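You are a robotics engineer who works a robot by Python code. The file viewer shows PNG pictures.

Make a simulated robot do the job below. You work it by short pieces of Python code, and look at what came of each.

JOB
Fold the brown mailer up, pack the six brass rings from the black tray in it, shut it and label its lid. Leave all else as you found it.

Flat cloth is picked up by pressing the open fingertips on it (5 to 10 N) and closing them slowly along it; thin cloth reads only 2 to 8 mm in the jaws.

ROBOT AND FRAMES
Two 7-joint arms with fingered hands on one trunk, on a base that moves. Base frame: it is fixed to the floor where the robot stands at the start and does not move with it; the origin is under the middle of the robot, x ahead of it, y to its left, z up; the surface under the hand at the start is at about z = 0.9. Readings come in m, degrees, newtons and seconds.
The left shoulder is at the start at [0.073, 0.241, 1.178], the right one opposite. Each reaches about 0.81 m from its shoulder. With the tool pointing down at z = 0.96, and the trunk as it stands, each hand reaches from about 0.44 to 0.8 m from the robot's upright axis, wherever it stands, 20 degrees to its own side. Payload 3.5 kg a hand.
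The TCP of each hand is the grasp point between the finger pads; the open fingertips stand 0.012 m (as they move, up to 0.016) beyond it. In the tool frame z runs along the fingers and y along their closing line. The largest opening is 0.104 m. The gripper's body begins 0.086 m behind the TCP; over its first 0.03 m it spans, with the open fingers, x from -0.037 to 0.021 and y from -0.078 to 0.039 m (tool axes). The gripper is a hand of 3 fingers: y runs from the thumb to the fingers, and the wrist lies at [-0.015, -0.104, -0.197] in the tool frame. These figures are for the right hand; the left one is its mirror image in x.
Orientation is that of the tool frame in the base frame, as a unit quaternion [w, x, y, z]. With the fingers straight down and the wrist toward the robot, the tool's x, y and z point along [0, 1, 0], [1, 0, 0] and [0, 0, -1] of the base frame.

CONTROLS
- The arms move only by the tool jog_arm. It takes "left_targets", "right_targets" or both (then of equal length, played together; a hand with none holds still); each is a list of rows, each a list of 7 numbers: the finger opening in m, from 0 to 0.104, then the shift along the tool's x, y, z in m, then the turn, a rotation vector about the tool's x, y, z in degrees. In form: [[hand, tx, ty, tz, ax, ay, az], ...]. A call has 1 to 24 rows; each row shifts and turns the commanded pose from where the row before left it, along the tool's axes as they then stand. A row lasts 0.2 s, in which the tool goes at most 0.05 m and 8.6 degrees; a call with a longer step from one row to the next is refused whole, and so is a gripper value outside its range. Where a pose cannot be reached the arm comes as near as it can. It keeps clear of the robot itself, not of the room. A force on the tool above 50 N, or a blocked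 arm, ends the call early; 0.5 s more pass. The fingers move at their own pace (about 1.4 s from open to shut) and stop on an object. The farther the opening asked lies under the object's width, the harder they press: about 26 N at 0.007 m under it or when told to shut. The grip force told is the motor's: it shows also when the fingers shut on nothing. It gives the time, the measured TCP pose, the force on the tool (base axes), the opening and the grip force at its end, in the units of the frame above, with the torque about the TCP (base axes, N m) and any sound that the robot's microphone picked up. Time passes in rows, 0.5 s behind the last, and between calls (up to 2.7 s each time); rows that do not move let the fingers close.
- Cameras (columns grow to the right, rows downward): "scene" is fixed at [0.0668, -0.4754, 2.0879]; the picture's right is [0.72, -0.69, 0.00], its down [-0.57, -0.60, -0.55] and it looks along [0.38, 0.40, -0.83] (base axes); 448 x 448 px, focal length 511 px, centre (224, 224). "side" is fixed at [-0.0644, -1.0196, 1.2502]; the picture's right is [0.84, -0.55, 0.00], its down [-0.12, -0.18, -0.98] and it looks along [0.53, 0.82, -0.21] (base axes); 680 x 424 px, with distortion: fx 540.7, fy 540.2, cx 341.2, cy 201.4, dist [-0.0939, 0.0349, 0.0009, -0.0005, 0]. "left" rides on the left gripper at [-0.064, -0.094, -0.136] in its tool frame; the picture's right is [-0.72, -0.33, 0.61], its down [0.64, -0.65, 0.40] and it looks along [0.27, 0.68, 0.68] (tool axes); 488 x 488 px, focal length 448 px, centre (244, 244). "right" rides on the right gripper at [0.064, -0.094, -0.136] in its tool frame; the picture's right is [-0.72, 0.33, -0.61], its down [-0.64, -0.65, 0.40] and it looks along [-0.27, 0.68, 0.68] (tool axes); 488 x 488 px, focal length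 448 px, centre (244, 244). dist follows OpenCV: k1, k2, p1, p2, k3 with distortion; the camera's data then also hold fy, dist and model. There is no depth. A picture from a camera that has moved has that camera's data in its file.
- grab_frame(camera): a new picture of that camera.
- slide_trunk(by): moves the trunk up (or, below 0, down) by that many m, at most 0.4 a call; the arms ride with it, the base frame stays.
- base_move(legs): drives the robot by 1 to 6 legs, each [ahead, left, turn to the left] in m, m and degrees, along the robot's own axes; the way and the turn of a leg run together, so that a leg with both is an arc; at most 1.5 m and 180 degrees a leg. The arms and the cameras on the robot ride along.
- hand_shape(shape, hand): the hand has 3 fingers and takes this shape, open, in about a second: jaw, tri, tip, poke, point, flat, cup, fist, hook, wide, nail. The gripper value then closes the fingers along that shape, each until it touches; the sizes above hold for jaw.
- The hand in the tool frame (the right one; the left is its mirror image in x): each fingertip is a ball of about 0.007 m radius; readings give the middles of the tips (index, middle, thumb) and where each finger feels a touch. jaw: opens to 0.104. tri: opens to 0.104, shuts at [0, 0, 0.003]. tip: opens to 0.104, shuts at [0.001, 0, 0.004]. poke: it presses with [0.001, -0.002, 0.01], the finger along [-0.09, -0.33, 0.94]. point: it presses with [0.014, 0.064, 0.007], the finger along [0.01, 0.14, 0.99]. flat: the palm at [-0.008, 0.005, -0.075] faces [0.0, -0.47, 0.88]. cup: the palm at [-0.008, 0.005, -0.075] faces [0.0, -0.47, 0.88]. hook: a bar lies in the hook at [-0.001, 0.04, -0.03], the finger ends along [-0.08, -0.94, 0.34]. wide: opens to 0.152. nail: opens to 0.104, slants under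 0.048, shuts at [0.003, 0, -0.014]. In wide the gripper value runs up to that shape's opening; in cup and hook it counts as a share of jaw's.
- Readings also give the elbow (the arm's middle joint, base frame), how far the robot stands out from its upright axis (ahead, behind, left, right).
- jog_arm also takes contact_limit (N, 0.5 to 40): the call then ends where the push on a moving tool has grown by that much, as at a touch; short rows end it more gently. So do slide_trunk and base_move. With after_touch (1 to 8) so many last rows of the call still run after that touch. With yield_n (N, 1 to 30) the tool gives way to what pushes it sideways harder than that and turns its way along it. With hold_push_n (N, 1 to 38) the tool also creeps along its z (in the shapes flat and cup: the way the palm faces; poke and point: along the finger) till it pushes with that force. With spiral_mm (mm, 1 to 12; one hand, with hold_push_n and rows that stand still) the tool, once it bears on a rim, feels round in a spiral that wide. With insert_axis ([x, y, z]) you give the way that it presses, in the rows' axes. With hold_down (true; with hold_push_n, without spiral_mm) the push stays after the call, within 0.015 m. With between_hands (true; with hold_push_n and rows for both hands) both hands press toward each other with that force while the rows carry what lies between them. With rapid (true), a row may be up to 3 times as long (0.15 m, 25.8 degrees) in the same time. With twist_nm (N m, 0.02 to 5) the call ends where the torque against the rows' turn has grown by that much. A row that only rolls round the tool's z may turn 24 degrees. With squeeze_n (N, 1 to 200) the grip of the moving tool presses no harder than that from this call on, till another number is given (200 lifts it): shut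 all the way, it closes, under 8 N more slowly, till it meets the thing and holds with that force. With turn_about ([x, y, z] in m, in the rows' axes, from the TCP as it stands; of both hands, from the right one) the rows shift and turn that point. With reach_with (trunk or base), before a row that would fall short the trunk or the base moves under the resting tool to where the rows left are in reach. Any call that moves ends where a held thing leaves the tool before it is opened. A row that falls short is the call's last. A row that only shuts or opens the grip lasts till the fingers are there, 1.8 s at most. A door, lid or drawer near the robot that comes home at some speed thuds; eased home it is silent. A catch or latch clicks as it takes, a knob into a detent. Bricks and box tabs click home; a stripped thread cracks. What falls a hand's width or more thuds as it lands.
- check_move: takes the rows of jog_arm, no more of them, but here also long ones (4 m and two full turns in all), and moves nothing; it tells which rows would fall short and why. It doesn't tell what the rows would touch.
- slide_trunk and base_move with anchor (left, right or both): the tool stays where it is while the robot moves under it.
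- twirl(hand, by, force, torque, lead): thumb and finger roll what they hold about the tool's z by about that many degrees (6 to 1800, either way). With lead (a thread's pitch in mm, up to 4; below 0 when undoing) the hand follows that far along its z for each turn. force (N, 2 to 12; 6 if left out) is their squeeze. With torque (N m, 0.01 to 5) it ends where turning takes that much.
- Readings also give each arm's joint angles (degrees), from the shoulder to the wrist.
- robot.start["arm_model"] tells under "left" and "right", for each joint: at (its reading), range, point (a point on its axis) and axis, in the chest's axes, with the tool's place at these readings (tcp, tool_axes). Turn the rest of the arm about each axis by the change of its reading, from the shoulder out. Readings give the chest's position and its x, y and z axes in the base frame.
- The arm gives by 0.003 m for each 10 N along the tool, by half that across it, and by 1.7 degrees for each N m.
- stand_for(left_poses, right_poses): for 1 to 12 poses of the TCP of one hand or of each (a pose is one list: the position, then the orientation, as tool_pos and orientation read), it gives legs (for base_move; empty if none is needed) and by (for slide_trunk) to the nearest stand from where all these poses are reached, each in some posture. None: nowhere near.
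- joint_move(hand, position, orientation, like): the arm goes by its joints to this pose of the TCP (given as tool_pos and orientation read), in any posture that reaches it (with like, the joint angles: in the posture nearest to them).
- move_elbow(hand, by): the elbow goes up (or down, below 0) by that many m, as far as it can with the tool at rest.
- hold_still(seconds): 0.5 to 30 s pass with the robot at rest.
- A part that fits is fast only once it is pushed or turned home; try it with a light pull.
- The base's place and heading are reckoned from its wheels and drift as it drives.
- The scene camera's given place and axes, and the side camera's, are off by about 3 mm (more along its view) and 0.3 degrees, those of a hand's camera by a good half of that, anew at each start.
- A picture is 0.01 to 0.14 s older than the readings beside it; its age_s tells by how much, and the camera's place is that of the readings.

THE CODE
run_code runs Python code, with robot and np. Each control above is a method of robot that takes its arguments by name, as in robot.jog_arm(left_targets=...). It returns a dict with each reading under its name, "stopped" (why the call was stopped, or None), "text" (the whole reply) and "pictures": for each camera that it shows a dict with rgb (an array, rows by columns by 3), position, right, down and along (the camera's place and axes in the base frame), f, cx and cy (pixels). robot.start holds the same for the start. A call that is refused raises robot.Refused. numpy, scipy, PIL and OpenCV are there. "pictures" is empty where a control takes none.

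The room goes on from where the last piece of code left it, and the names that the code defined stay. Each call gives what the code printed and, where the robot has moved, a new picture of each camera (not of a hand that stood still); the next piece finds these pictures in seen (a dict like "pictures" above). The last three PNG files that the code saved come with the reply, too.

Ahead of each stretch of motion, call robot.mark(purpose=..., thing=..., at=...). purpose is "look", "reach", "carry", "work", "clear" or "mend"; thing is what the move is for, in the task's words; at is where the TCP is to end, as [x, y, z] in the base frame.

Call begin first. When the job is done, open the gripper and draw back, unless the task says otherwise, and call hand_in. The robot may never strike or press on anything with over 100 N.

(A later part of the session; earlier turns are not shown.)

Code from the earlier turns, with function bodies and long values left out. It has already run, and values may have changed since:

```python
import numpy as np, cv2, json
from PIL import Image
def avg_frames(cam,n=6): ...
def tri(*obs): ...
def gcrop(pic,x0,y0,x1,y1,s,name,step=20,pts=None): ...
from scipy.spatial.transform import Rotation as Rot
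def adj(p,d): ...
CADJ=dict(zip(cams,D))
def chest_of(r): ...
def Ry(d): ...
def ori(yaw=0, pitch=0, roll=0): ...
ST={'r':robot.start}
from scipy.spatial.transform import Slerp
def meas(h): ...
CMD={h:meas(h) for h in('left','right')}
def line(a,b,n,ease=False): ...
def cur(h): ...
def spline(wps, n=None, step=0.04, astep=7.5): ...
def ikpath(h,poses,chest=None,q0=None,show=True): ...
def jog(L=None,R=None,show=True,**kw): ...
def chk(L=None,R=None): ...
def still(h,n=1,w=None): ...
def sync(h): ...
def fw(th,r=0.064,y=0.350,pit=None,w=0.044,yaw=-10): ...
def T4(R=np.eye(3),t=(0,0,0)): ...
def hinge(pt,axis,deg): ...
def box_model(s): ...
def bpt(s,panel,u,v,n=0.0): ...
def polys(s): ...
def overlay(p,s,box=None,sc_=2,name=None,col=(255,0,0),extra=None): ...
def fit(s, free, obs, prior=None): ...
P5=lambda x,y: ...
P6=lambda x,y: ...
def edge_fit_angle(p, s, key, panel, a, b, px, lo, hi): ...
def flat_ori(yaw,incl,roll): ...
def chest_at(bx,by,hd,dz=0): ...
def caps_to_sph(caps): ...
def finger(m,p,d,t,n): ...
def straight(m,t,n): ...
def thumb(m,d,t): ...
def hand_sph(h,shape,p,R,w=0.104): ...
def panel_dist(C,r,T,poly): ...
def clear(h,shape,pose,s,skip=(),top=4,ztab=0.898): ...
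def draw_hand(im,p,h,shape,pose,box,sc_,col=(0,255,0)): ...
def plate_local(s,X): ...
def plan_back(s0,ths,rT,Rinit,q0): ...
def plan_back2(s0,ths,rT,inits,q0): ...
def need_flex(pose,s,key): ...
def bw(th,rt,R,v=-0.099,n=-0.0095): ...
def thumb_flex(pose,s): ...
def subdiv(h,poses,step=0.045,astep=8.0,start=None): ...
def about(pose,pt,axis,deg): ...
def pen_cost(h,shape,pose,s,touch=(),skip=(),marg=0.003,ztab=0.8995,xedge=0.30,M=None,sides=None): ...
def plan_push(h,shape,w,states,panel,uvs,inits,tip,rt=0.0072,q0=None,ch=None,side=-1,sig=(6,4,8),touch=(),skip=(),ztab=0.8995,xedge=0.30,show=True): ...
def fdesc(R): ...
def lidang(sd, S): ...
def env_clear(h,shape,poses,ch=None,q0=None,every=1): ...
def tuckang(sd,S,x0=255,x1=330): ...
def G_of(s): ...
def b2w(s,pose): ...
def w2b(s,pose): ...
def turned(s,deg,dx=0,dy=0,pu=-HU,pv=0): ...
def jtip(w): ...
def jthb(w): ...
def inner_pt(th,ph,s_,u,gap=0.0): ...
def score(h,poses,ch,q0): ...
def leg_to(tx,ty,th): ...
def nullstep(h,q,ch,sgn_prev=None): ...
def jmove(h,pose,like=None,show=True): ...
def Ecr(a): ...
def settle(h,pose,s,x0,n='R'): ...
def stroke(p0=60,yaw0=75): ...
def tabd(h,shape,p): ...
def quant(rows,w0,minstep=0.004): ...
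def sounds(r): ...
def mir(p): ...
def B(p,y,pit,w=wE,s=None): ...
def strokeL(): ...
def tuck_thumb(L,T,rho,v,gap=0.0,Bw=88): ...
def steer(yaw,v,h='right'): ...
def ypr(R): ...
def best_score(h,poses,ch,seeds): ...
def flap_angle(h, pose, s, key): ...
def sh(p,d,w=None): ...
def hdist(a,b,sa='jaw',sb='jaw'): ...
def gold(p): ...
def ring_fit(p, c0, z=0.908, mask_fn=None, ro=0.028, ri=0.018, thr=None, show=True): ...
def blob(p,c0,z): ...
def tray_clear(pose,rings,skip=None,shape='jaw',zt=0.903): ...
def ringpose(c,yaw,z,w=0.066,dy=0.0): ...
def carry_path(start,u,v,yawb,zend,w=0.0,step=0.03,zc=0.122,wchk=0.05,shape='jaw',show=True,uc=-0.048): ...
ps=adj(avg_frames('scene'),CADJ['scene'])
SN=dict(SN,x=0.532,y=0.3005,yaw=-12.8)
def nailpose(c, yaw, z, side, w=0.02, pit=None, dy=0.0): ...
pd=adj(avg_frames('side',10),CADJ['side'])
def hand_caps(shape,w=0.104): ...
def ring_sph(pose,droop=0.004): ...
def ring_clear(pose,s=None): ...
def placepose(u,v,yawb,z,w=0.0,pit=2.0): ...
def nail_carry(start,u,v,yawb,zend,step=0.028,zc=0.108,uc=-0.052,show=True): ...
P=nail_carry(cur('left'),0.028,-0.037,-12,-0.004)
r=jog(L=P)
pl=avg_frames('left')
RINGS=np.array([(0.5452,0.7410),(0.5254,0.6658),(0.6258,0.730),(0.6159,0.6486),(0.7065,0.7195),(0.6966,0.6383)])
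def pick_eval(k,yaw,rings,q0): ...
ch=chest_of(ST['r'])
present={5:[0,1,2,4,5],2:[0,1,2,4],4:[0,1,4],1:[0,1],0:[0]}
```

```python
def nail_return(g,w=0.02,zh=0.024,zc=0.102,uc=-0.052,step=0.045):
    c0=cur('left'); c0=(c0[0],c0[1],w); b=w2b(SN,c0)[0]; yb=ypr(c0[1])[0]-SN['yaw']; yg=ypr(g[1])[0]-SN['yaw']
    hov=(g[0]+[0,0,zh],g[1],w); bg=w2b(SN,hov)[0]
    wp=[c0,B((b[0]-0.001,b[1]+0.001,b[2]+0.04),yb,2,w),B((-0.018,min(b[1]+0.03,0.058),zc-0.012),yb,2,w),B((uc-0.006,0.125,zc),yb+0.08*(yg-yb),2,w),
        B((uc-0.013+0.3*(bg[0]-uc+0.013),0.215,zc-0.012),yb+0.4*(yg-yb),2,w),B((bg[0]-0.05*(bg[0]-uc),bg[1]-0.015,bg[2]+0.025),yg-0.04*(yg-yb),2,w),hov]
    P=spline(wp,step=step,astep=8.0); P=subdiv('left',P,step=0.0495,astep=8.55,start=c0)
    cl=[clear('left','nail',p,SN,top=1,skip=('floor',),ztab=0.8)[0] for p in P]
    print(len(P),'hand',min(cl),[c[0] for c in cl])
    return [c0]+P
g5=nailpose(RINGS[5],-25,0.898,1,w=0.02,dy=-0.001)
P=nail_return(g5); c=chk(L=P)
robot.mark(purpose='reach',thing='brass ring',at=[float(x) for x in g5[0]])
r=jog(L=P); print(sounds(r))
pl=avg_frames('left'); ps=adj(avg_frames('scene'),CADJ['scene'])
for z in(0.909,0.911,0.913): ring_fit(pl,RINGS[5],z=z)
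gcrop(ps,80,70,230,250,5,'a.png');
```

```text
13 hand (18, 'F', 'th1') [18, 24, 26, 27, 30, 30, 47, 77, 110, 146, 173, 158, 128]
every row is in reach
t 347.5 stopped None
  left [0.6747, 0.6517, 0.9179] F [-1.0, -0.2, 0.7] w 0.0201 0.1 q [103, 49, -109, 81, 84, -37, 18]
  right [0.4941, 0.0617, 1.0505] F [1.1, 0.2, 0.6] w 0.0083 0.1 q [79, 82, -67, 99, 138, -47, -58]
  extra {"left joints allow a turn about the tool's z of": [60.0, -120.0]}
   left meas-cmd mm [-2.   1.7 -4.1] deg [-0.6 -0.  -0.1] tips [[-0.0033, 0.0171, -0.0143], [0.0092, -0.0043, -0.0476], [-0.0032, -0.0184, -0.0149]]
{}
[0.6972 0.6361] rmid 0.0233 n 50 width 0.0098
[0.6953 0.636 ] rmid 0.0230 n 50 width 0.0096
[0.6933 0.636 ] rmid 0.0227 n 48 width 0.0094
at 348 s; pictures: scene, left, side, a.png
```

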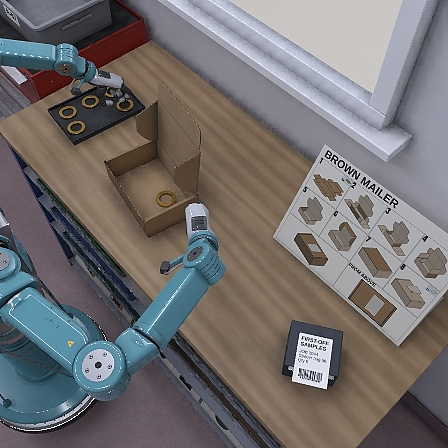

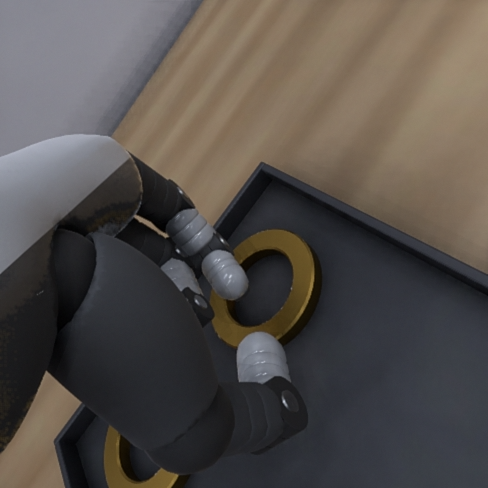

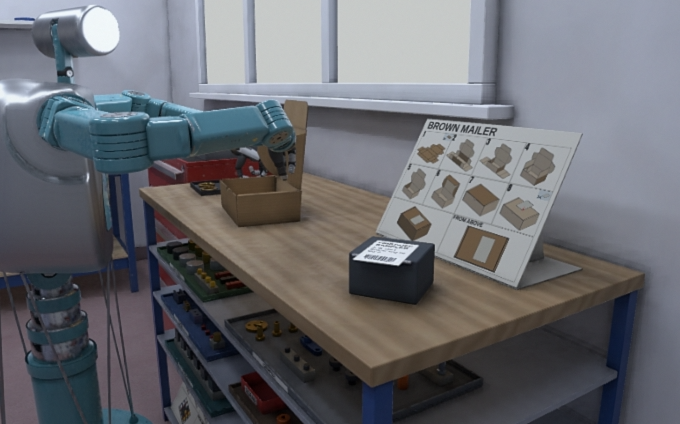

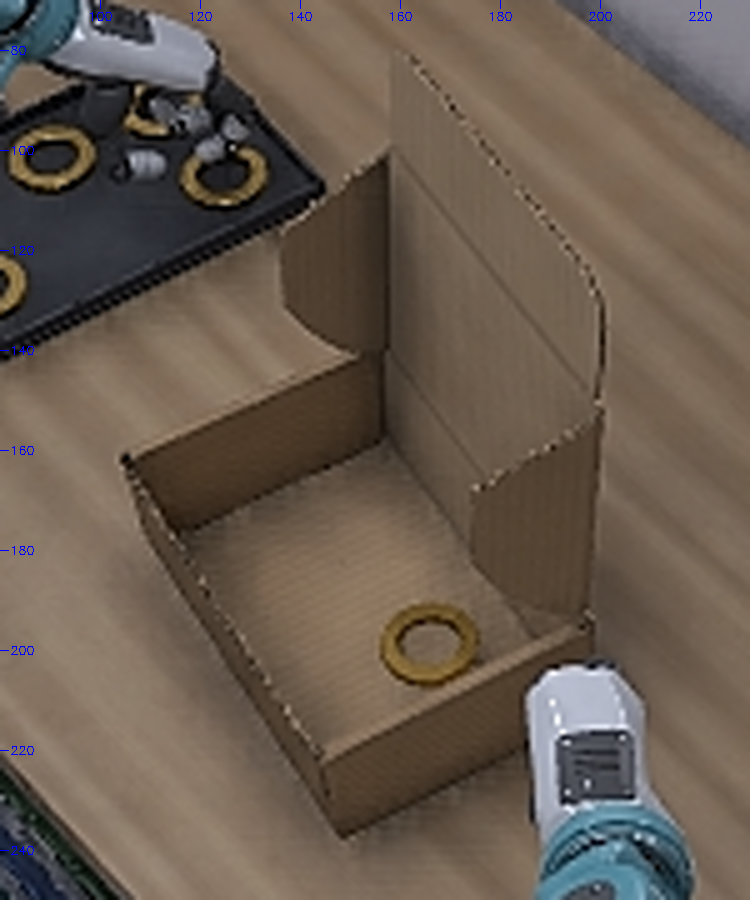

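```python
def pick(c,yaw,z=0.8995):
    sync('left'); err=meas('left')[0]-CMD['left'][0]
    g=nailpose(c,yaw,z,1,w=0.02,dy=-0.0015); g=(g[0]-0.7*err,g[1],g[2]); print('err',np.round(err*1e3,1))
    r=jog(L=line(cur('left'),g,3),show=False); print('down',r['left_tool_pos'],'aim',np.round(g[0]+0.7*err,4),r.get('left_touch'),r['stopped'])
    r=jog(L=still('left',3),hold_push_n=3,show=False); print('pressed',r['left_tool_pos'],r.get('left_touch'),r['left_mean force'])
    t=r.get('left_touch') or [None]*3
    if t[0] is not None and t[0][1]>0.026 and t[2] is None: print('index back on the ring'); return False
    r=jog(L=still('left',7,w=0.0),hold_push_n=3,squeeze_n=10,show=False); print('shut',r['left_tool_pos'],r['left_gripper_width'],r['left_finger_force'],r.get('left_touch'),r['left_fingertips'])
    return r['left_finger_force']>5 and 0.005<r['left_gripper_width']<0.016
def lift():
    sync('left'); p0,R0=CMD['left']
    r=jog(L=[(p0+[0,0,dz],R0,0.0) for dz in(0.004,0.011,0.019,0.028)],show=False); print('lift',r['left_tool_pos'],r['left_gripper_width'],r['left_finger_force'],r.get('left_touch'),r['left_fingertips'],r['stopped'])
    pl=avg_frames('left'); gcrop(pl,150,190,350,440,3,'a.png',40); return pl
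ok=pick((0.6953,0.636),-25)
if ok:
    robot.mark(purpose='carry',thing='brass ring',at=[float(x) for x in placepose(0.028,0.037,-12,-0.004)[0]])
    pl=lift()
```

```text
err [-1.1  1.3 -3.9]
down [0.6757, 0.6474, 0.9026] aim [0.6749 0.6479 0.8995] None None
pressed [0.676, 0.6467, 0.8992] [None, None, [-0.0012, -0.018, -0.007]] [0.07, 0.22, 0.43]
shut [0.6767, 0.6466, 0.8983] 0.0047 10.3 [[-0.0035, 0.0039, -0.0098], None, [-0.0022, -0.0074, -0.0118]] [[-0.0042, 0.0084, -0.0145], [0.0086, -0.0017, -0.0575], [-0.0035, -0.0117, -0.0157]]
at 352 s; pictures: scene, left, side
```

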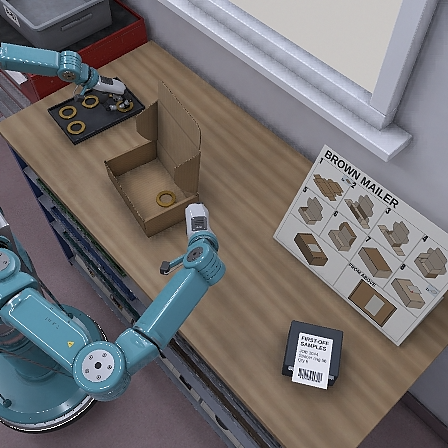

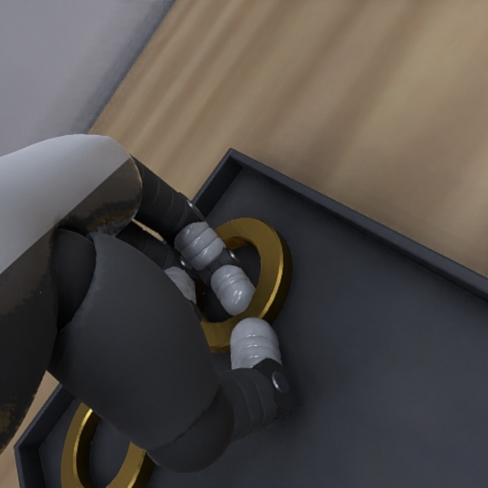

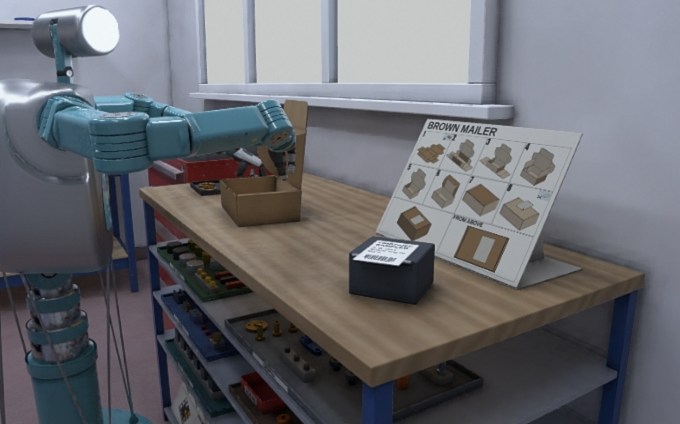

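```python
robot.mark(purpose='carry',thing='brass ring',at=[float(x) for x in placepose(0.028,0.037,-12,-0.004)[0]])
pl=lift()
P=nail_carry(cur('left'),0.028,0.037,-12,-0.004,step=0.032); c=chk(L=P)
```

```text
lift [0.6747, 0.6475, 0.925] 0.004 9.6 [[-0.0031, 0.0026, -0.0114], None, [-0.0027, -0.0062, -0.0098]] [[-0.005, 0.0063, -0.0138], [0.0086, -0.0017, -0.0575], [-0.0035, -0.0117, -0.0157]] None
18 hand (21, 'F', 'th1') [143, 154, 157, 134, 110, 86, 64, 47, 36, 33, 31, 33, 32, 24, 22, 22, 22, 21] 
 ring (21, 'B') [188, 164, 140, 115, 89, 65, 41, 26, 26, 27, 32, 40, 38, 27, 23, 22, 22, 21]
every row is in reach
at 354 s; pictures: scene, left, side, a.png
```

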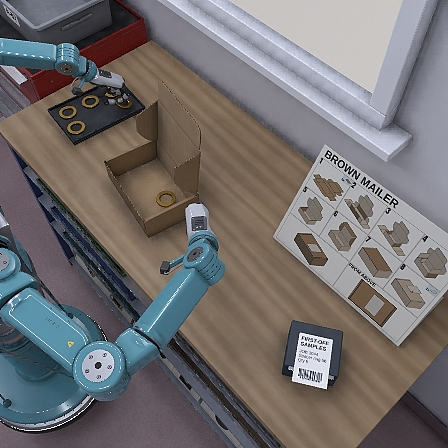

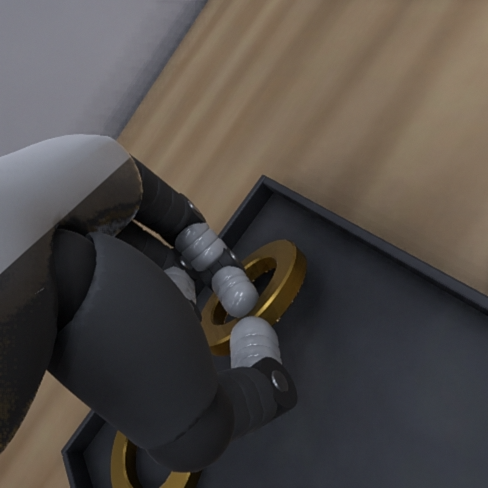

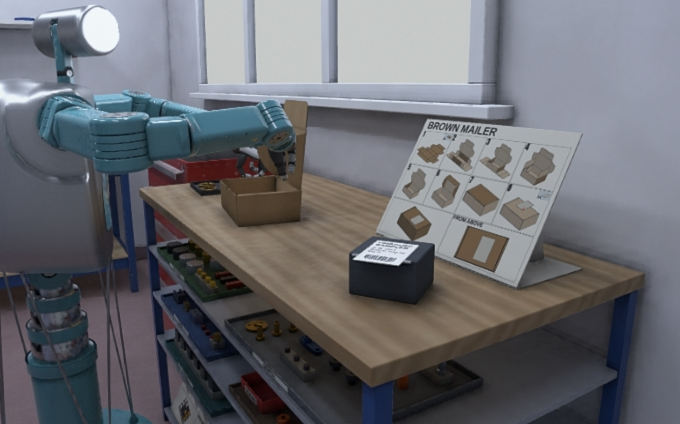

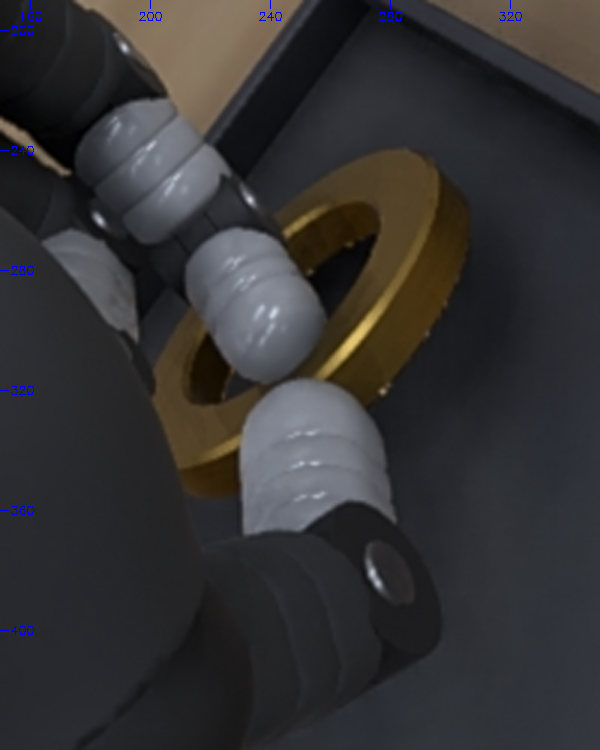

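```python
c0=cur('left'); mid=B((-0.045,0.20,0.068),-12,2,0.0)
P=spline([c0,(c0[0]+[-0.012,-0.012,0.024],c0[1],0.0),(0.5*(c0[0]+mid[0])+[0,0,0.011],c0[1],0.0),mid],step=0.028)
print([ring_clear(p)[0] for p in P],[round(p[0][2],3) for p in P])
pl0=pl
r=jog(L=P); print(sounds(r))
pl=avg_frames('left'); Image.fromarray(np.hstack([gcrop(pl0,150,190,350,440,3,None,40),gcrop(pl,150,190,350,440,3,None,40)])).save('a.png')
```

```text
[198, 179, 155, 131, 108, 86, 63, 40] [np.float64(0.948), np.float64(0.953), np.float64(0.956), np.float64(0.958), np.float64(0.961), np.float64(0.964), np.float64(0.967), np.float64(0.97)]
t 355.7 stopped None
  left [0.5352, 0.5057, 0.9701] F [0.7, -0.1, -1.1] w 0.0039 10.2 q [109, 44, -106, 119, 57, -59, 67]
  right [0.4942, 0.0618, 1.0504] F [0.4, -0.5, 0.1] w 0.0083 0.1 q [78, 81, -67, 99, 139, -47, -59]
  extra {'left_touch': [[-0.0034, 0.0032, -0.0112], None, [-0.0031, -0.0066, -0.0093]], "left joints allow a turn about the tool's z of": [200.0, -130.0]}
   left meas-cmd mm [2.8 0.2 0.1] deg [0.  0.3 0. ] tips [[-0.005, 0.0063, -0.0138], [0.0086, -0.0017, -0.0575], [-0.0027, -0.0128, -0.015]]
{}
at 356 s; pictures: scene, left, side, a.png
```

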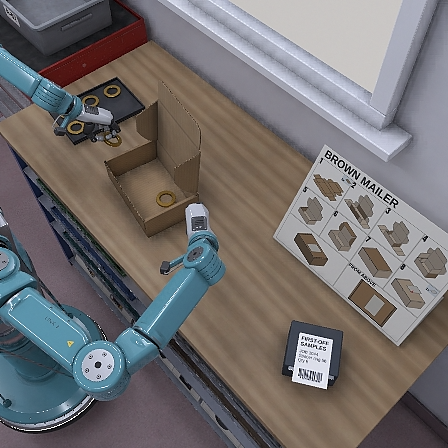

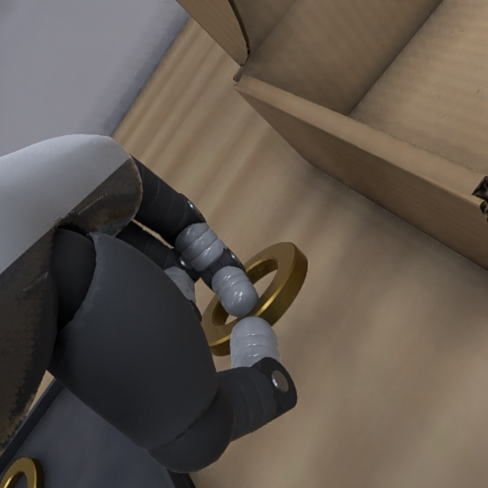

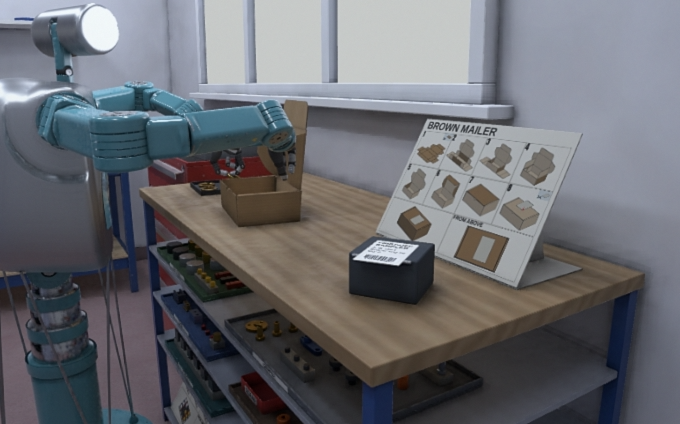

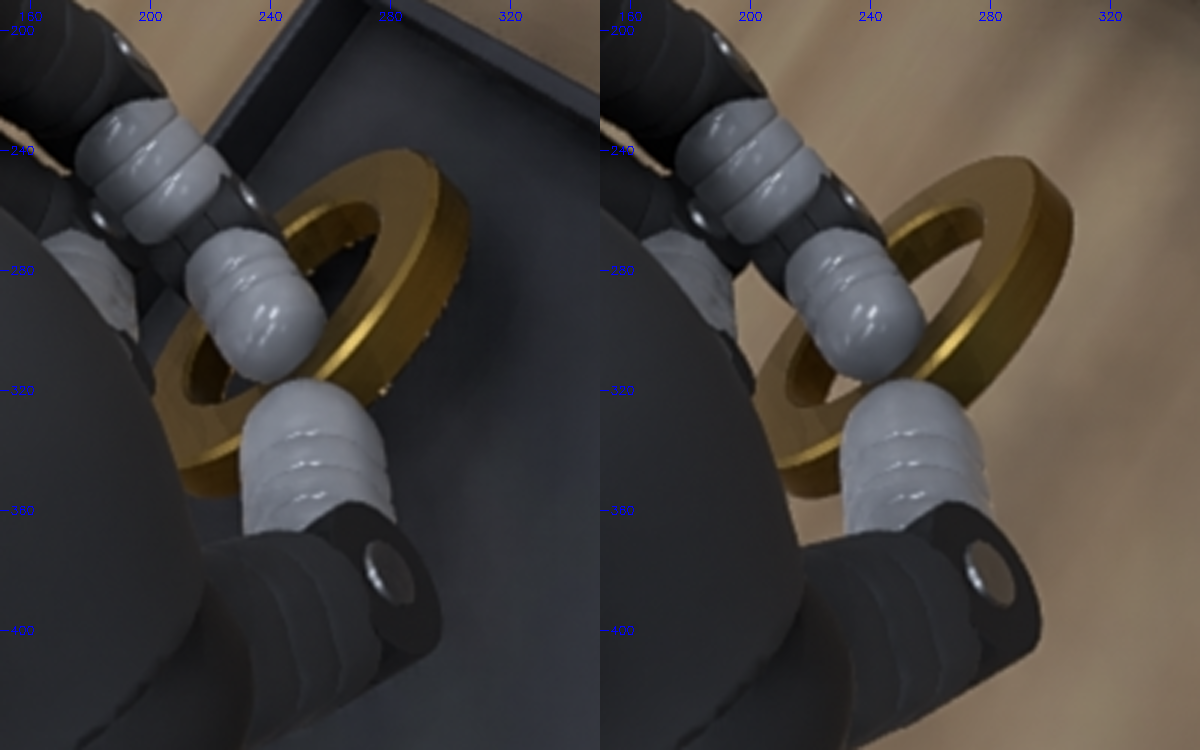

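```python
def ring_sph(pose,droop=0.011):
    a=np.radians(np.arange(0,360,15)); Q=np.c_[-0.002+0.023*np.sin(a),0.023-0.023*np.cos(a),-0.011+droop*(1-np.cos(a))]
    return pose[0]+Q@pose[1].T
def over_wall(start,u,v,yawb,zend,pre=(),step=0.028,zc=0.116,uc=-0.052):
    e=w2b(SN,placepose(u,v,yawb,zend))[0]
    wp=[start]+list(pre)+[B((uc-0.004,0.165,zc-0.008),yawb,2,0),B((uc-0.002,0.115,zc),yawb,2,0),B((-0.022,min(e[1]+0.03,0.058),zc-0.016),yawb,2,0),B((e[0]-0.002,e[1]+0.002,0.06),yawb,2,0),B((e[0],e[1],zend+0.028),yawb,2,0)]
    P=spline(wp,step=step,astep=7)+line(wp[-1],B(e,yawb,2,0),4)
    cl=[clear('left','nail',(p[0],p[1],0.008),SN,top=1,skip=('floor',),ztab=0.8)[0] for p in P]; rc=[ring_clear(p) for p in P]
    print(len(P),'hand',min(cl),'ring',min(rc),[c[0] for c in rc]); return P
P=over_wall(cur('left'),0.028,0.037,-12,-0.004)
r=jog(L=P); print(sounds(r))
pl=avg_frames('left'); gcrop(pl,100,100,400,440,3,'a.png',40);
```

```text
14 hand (21, 'F', 'th1') ring (18, 'oL') [28, 22, 18, 21, 26, 35, 41, 35, 27, 24, 23, 23, 23, 25]
t 359.0 stopped None
  left [0.5476, 0.3415, 0.8976] F [0.0, 0.0, 1.1] w 0.0048 10.0 q [100, 12, -108, 94, 50, -59, 80]
  right [0.494, 0.0618, 1.0505] F [-0.5, 0.3, -0.4] w 0.0083 0.0 q [77, 81, -66, 99, 138, -47, -59]
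  extra {'left_touch': [[-0.0028, 0.0013, -0.0104], None, [-0.0028, -0.0064, -0.0142]], "left joints allow a turn about the tool's z of": [40.0, -90.0]}
   left meas-cmd mm [ 1.6 -1.  -0.4] deg [-0.1  0.1 -0.1] tips [[-0.0043, 0.0069, -0.0151], [0.0082, -0.002, -0.0588], [-0.0025, -0.0129, -0.0151]]
{}
at 359 s; pictures: scene, left, side, a.png
```

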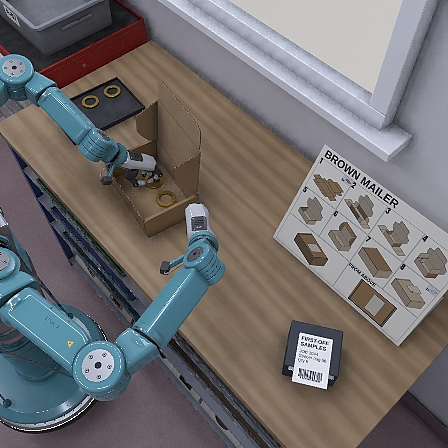

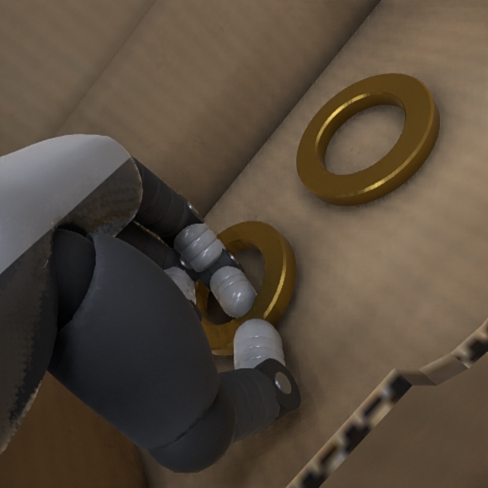

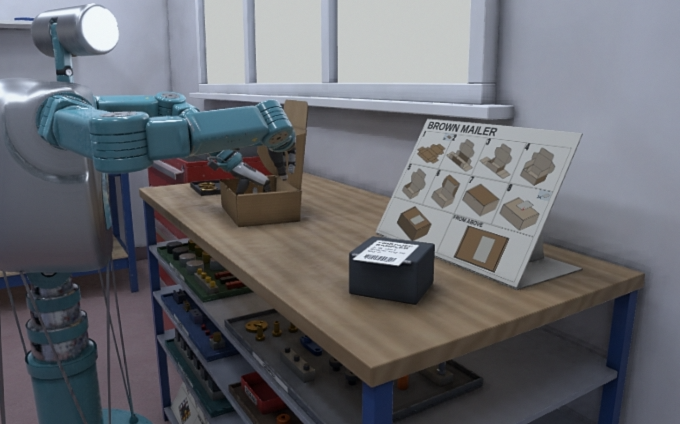

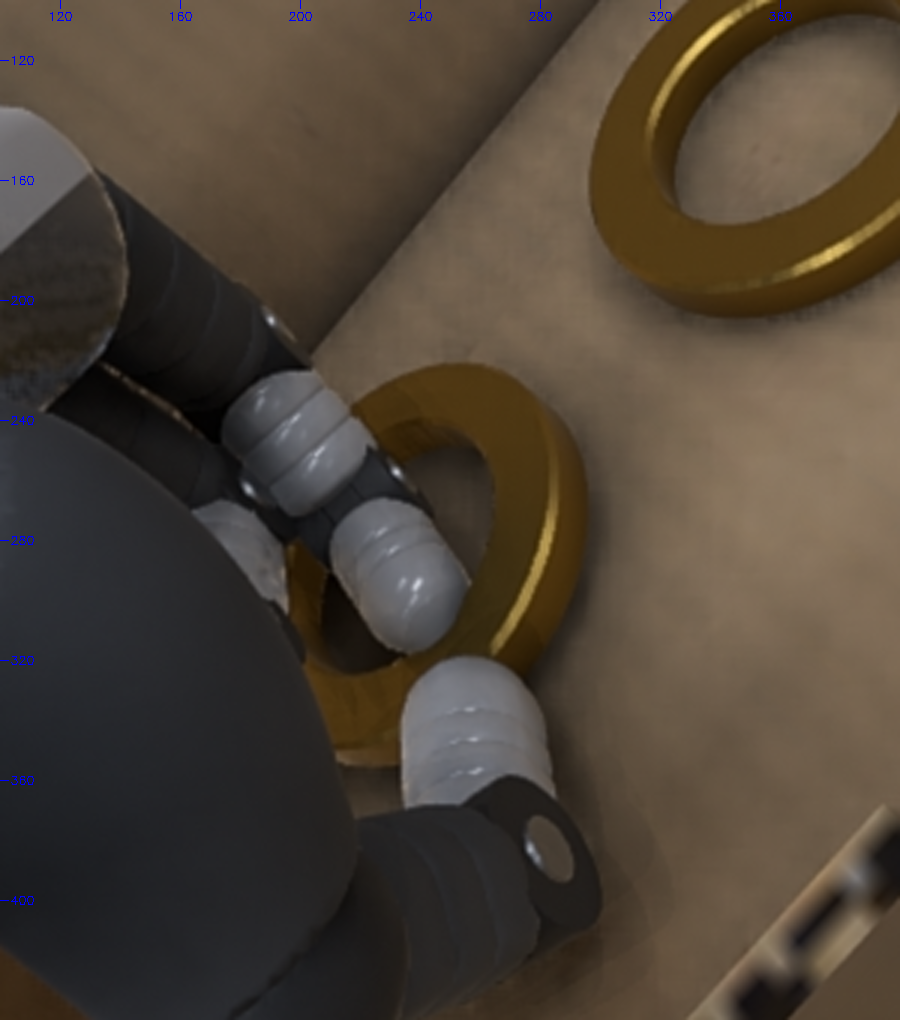

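```python
p,Rm=meas('left')
A_=blob(pl,b2w(SN,(np.array([0.026,-0.037,0]),np.eye(3),0))[0][:2],0.908); B_=(p+Rm@[-0.003,0.021,-0.011])[:2]
STK=[w2b(SN,(np.r_[c,0.9],np.eye(3),0))[0][:2] for c in(A_,B_)]; print(STK)
g2=nailpose(RINGS[2]+[-0.001,-0.001],28,0.898,1,w=0.02,dy=-0.001)
P=nail_return(g2); c=chk(L=P)
robot.mark(purpose='reach',thing='brass ring',at=[float(x) for x in g2[0]])
r=jog(L=P); print(sounds(r))
pl=avg_frames('left'); ps=adj(avg_frames('scene'),CADJ['scene'])
c2=ring_fit(pl,RINGS[2],z=0.911); ring_fit(pl,RINGS[4],z=0.911)
gcrop(ps,80,70,230,250,5,'a.png');
```

```text
[array([ 0.022, -0.036]), array([0.0257, 0.0362])]
12 hand (18, 'F', 'th1') [18, 25, 26, 28, 37, 64, 95, 130, 146, 160, 158, 128]
every row is in reach
t 362.9 stopped None
  left [0.603, 0.7178, 0.9232] F [0.5, -0.2, 0.2] w 0.0205 0.0 q [107, 56, -113, 106, 50, -73, 94]
  right [0.493, 0.0618, 1.0512] F [-0.2, 0.6, -0.2] w 0.0083 0.0 q [78, 81, -66, 99, 138, -47, -59]
  extra {"left joints allow a turn about the tool's z of": [160.0, -130.0]}
   left meas-cmd mm [-0.4 -2.3  1.2] deg [-0.2  0.4  0.1] tips [[-0.0028, 0.0166, -0.0142], [0.0078, -0.0039, -0.0481], [-0.0029, -0.0178, -0.0152]]
{}
[0.6262 0.7309] rmid 0.0233 n 45 width 0.0092
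[0.7077 0.7207] rmid 0.0229 n 66 width 0.0098
at 363 s; pictures: scene, left, side, a.png
```

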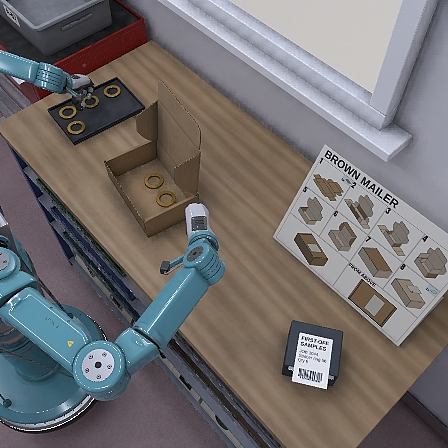

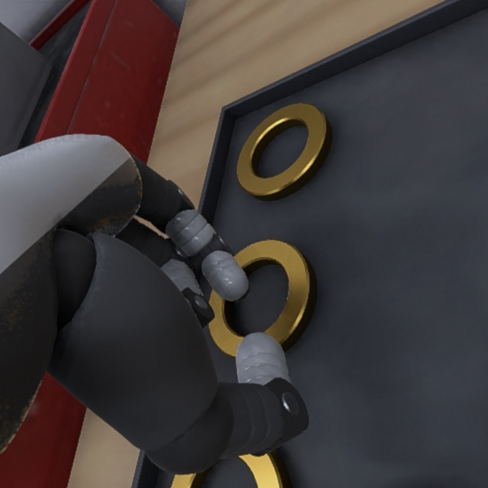

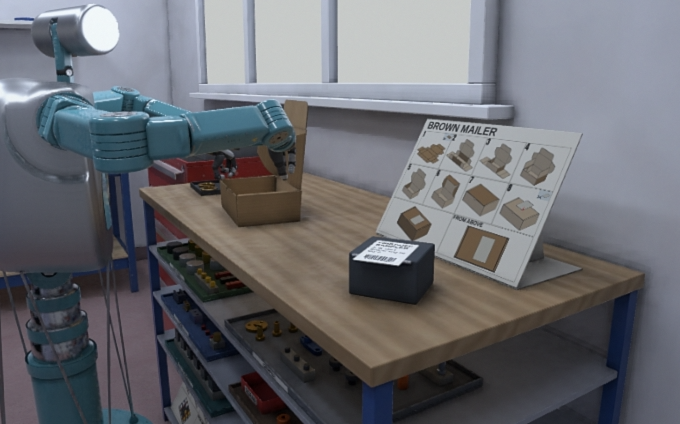

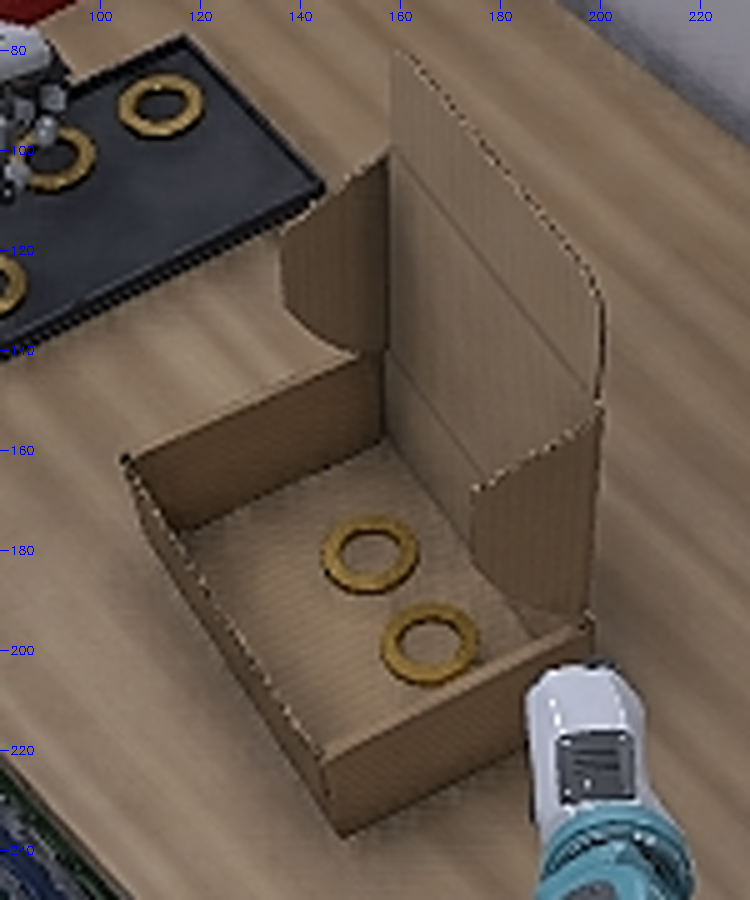

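```python
def pick(c,yaw,z=0.899,pit=1.0,dy=-0.0025):
    sync('left'); err=(meas('left')[0]-CMD['left'][0])*[0.5,0.5,0]
    g=nailpose(c,yaw,z,1,w=0.02,dy=dy,pit=pit); aim=g[0]; g=(g[0]-err,g[1],g[2])
    r=jog(L=line(cur('left'),g,3),show=False); print('down',r['left_tool_pos'],'aim',np.round(aim,4),r.get('left_touch'),r['stopped'])
    t=r.get('left_touch') or [None]*3
    if r['left_wrist_force'][2]>6: print('early contact'); return False
    r=jog(L=still('left',4),hold_push_n=4,show=False); print('pressed',r['left_tool_pos'],r.get('left_touch'),r['left_mean force'])
    t=r.get('left_touch') or [None]*3
    if r['left_tool_pos'][2]>0.9003: print('not down'); return False
    r=jog(L=still('left',7,w=0.0),hold_push_n=3.5,squeeze_n=10,show=False); print('shut',r['left_tool_pos'],r['left_gripper_width'],r['left_finger_force'],r.get('left_touch'),r['left_fingertips'])
    t=r.get('left_touch') or [None]*3
    return r['left_finger_force']>5 and t[0] is not None and t[2] is not None
ok=pick(c2,28)
if ok:
    robot.mark(purpose='carry',thing='brass ring',at=[float(x) for x in placepose(*STK[0],-12,0.002)[0]])
    pl=lift()
```

```text
down [0.6036, 0.7198, 0.8989] aim [0.6033 0.7212 0.899 ] None None
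pressed [0.6039, 0.7199, 0.8992] [[-0.0061, 0.0131, -0.0066], None, [0.0, -0.0188, -0.0077]] [-0.71, 0.19, 2.3]
shut [0.6053, 0.7206, 0.897] 0.0064 9.9 [[-0.0027, 0.0045, -0.0109], None, [-0.0007, -0.0072, -0.0124]] [[-0.0041, 0.008, -0.0155], [0.0075, -0.0045, -0.056], [-0.0028, -0.0118, -0.0163]]
lift [0.6035, 0.7201, 0.9245] 0.003 9.8 [[-0.0025, 0.0028, -0.0116], None, [-0.0018, -0.0052, -0.0111]] [[-0.0041, 0.0075, -0.0119], [0.0084, -0.0028, -0.0588], [-0.0023, -0.0122, -0.0161]] None
at 368 s; pictures: scene, left, side, a.png
```

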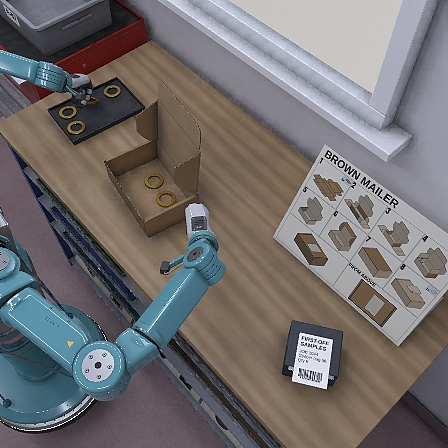

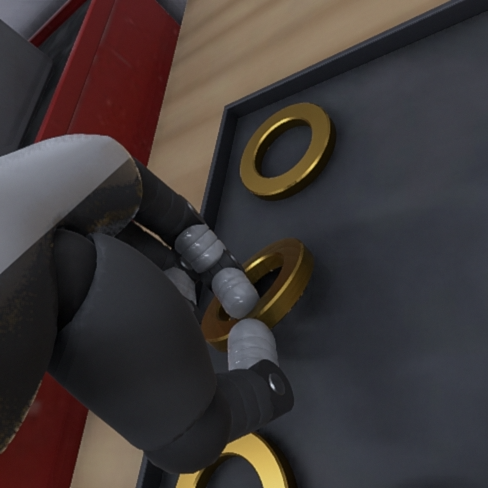

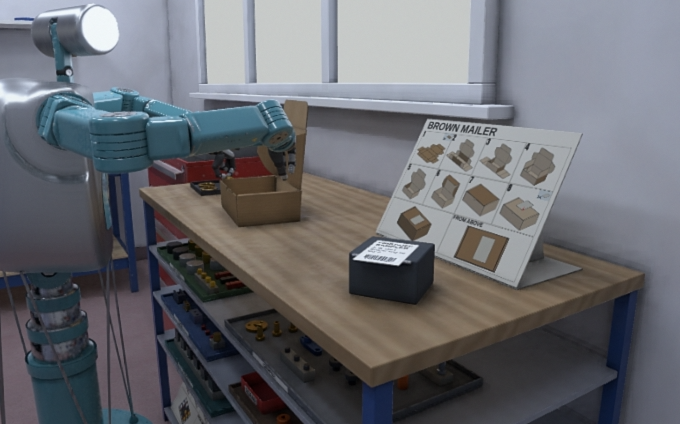

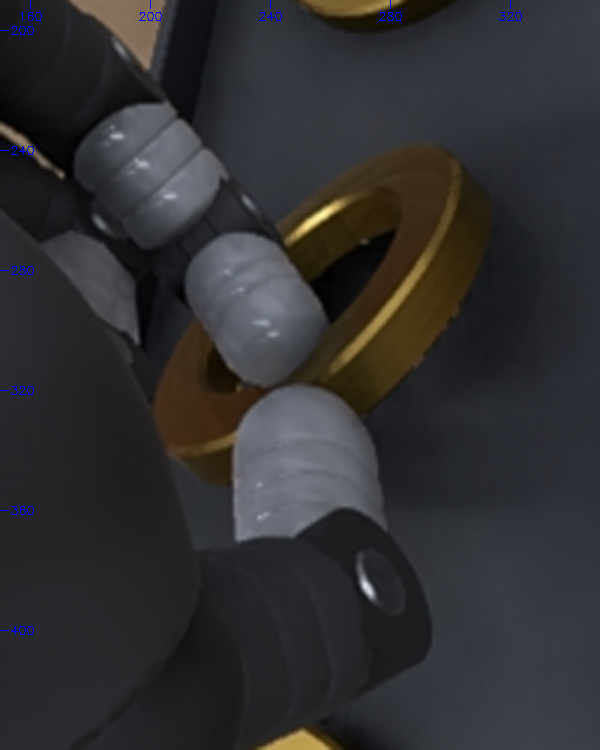

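```python
def to_mid(step=0.03,zmid=0.07):
    c0=cur('left'); mid=B((-0.045,0.20,zmid),-12,2,0.0); sl=Slerp([0,1],Rot.from_matrix([c0[1],mid[1]]))
    d=mid[0]-c0[0]; d[2]=0; d/=np.linalg.norm(d)
    P=spline([c0,(c0[0]+0.008*d+[0,0,0.026],sl(0.04).as_matrix(),0.0),(0.5*(c0[0]+mid[0])+[0,0,0.014],sl(0.5).as_matrix(),0.0),mid],step=step,astep=7.5)
    return subdiv('left',P,step=0.0495,astep=8.55)
def ring_pose_fit(p,name=None):
    # droop and side tilt of the held ring from the gold outline
    pass
P=to_mid(); print(len(P),[round(p[0][2],3) for p in P]); pl0=pl
r=jog(L=P); print(sounds(r))
pl=avg_frames('left'); Image.fromarray(np.hstack([gcrop(pl0,150,190,350,440,3,None,40),gcrop(pl,150,190,350,440,3,None,40)])).save('a.png')
```

```text
9 [np.float64(0.951), np.float64(0.956), np.float64(0.958), np.float64(0.96), np.float64(0.963), np.float64(0.965), np.float64(0.968), np.float64(0.97), np.float64(0.972)]
t 370.4 stopped None
  left [0.5319, 0.5049, 0.973] F [0.7, -0.1, -0.6] w 0.0025 10.2 q [111, 44, -106, 119, 58, -60, 67]
  right [0.4933, 0.061, 1.051] F [0.5, 0.3, 1.1] w 0.0083 0.0 q [78, 81, -66, 99, 138, -47, -59]
  extra {'left_touch': [[-0.003, 0.003, -0.0079], None, [-0.003, -0.0061, -0.009]], "left joints allow a turn about the tool's z of": [200.0, -130.0]}
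   left meas-cmd mm [-0.5 -0.6  1. ] deg [ 0.3  0.3 -0.1] tips [[-0.005, 0.0072, -0.0126], [0.0084, -0.0028, -0.0588], [-0.0027, -0.0109, -0.0154]]
{}
at 370 s; pictures: scene, left, side, a.png
```

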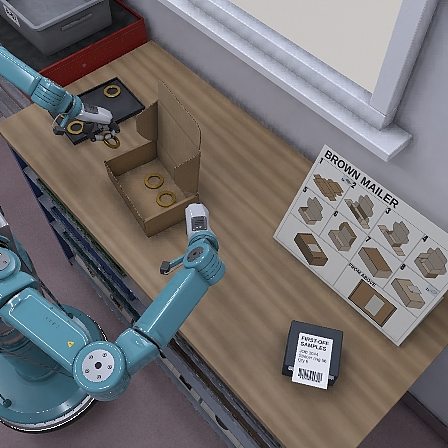

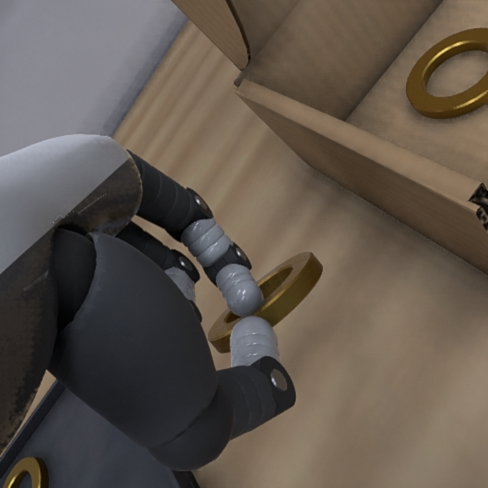

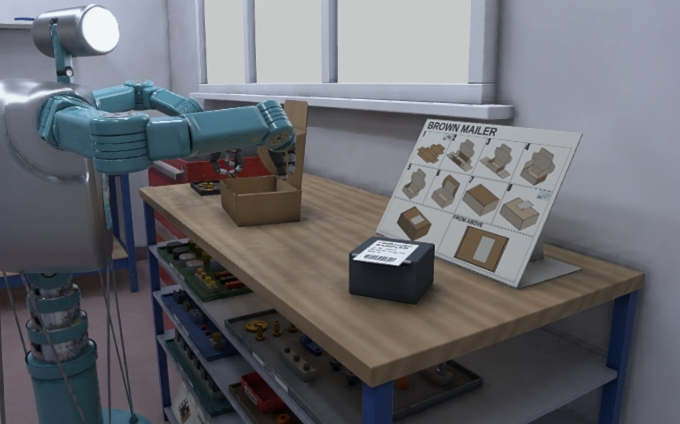

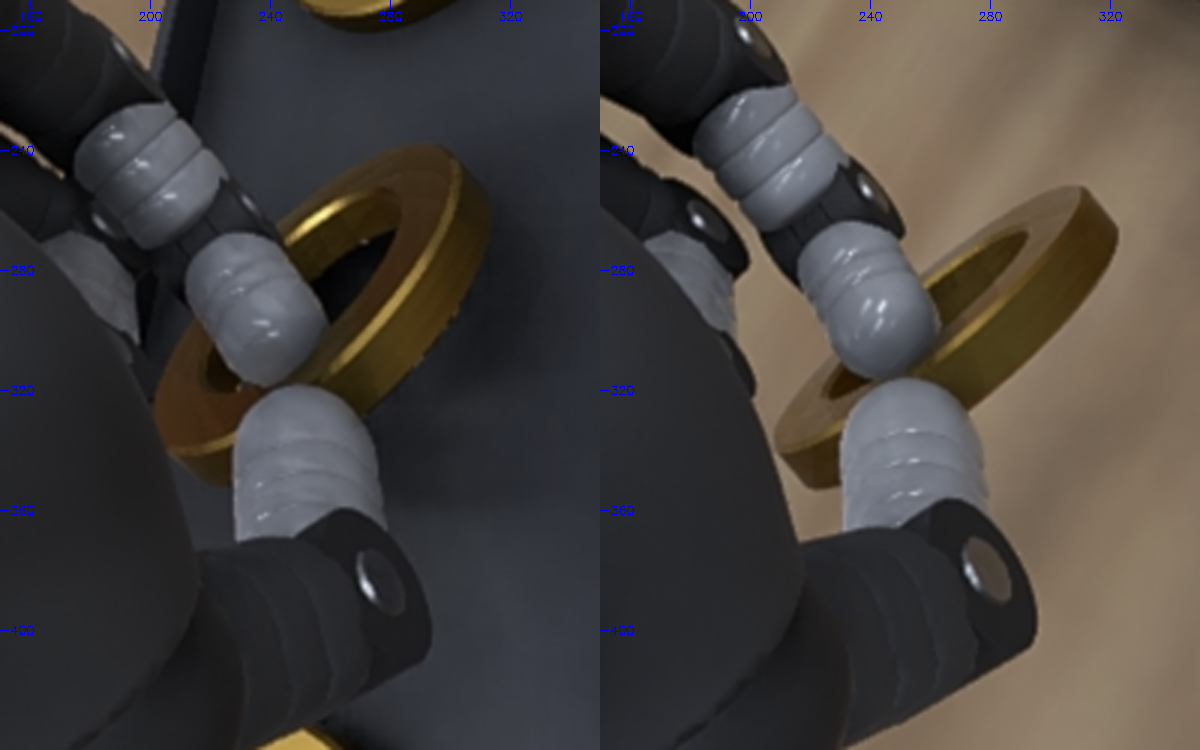

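```python
def over_wall(start,u,v,yawb,zend,droop=25,pre=(),step=0.026,uc=-0.052):
    th=np.radians(droop); zc=max(0.116,0.0805+0.051*np.sin(th)-0.006+0.02)
    e=w2b(SN,placepose(u,v,yawb,zend))[0]; d=np.array([np.cos(np.radians(yawb)),np.sin(np.radians(yawb)),0])
    hinge_=lambda t:e+np.array([0,0,0.049*np.sin(t)])+d*0.047*(1-np.cos(t))
    top=hinge_(th)+[0,0,0.008]
    wp=[start]+list(pre)+[B((uc-0.004,0.168,zc-0.008),yawb,2,0),B((uc-0.002,0.115,zc),yawb,2,0),B((-0.022,min(e[1]+0.03,0.058),zc-0.022),yawb,2,0),B((top[0]-0.004,top[1]+0.002,max(0.066,top[2]+0.02)),yawb,2,0),B(top,yawb,2,0)]
    n=3 if droop<30 else 4
    P=spline(wp,step=step,astep=7)+[B(hinge_(t),yawb,2,0) for t in np.linspace(th,0,n+1)]
    global ring_sph
    def ring_sph(pose):
        a=np.radians(np.arange(0,360,15)); l=0.023*(1-np.cos(a)); return pose[0]+np.c_[-0.002+0.023*np.sin(a),l*np.cos(th),-0.011+l*np.sin(th)]@pose[1].T
    cl=[clear('left','nail',(p[0],p[1],0.008),SN,top=1,skip=('floor',),ztab=0.8)[0] for p in P]; rc=[ring_clear(p) for p in P]
    print(len(P),'hand',min(cl),'ring',min(rc),[c[0] for c in rc]); return P
P=over_wall(cur('left'),STK[0][0]+0.003,STK[0][1],-12,0.0025,droop=40)
c=chk(L=P)
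r=jog(L=P); print(sounds(r))
pl=avg_frames('left'); gcrop(pl,100,100,400,440,3,'a.png',40);
```

```text
18 hand (19, 'F', 'th1') ring (23, 'oL') [34, 30, 25, 23, 26, 35, 49, 60, 62, 62, 46, 33, 27, 26, 30, 33, 35, 38]
every row is in reach
t 374.4 stopped None
  left [0.5262, 0.2721, 0.9065] F [0.5, -0.7, 5.0] w 0.0025 9.5 q [101, -1, -108, 85, 54, -62, 82]
  right [0.4929, 0.0609, 1.0512] F [0.1, -0.6, -0.4] w 0.0083 0.1 q [76, 81, -64, 99, 138, -47, -58]
  extra {'left_touch': [[-0.0017, 0.0018, -0.0092], None, [-0.0042, -0.0074, -0.0133]], "left joints allow a turn about the tool's z of": [40.0, -60.0]}
   left meas-cmd mm [-0.7  0.1  2. ] deg [ 0.3 -0.   0.1] tips [[-0.0034, 0.0055, -0.0145], [0.0084, -0.0028, -0.0588], [-0.0041, -0.0119, -0.0139]]
{}
at 374 s; pictures: scene, left, side, a.png
```

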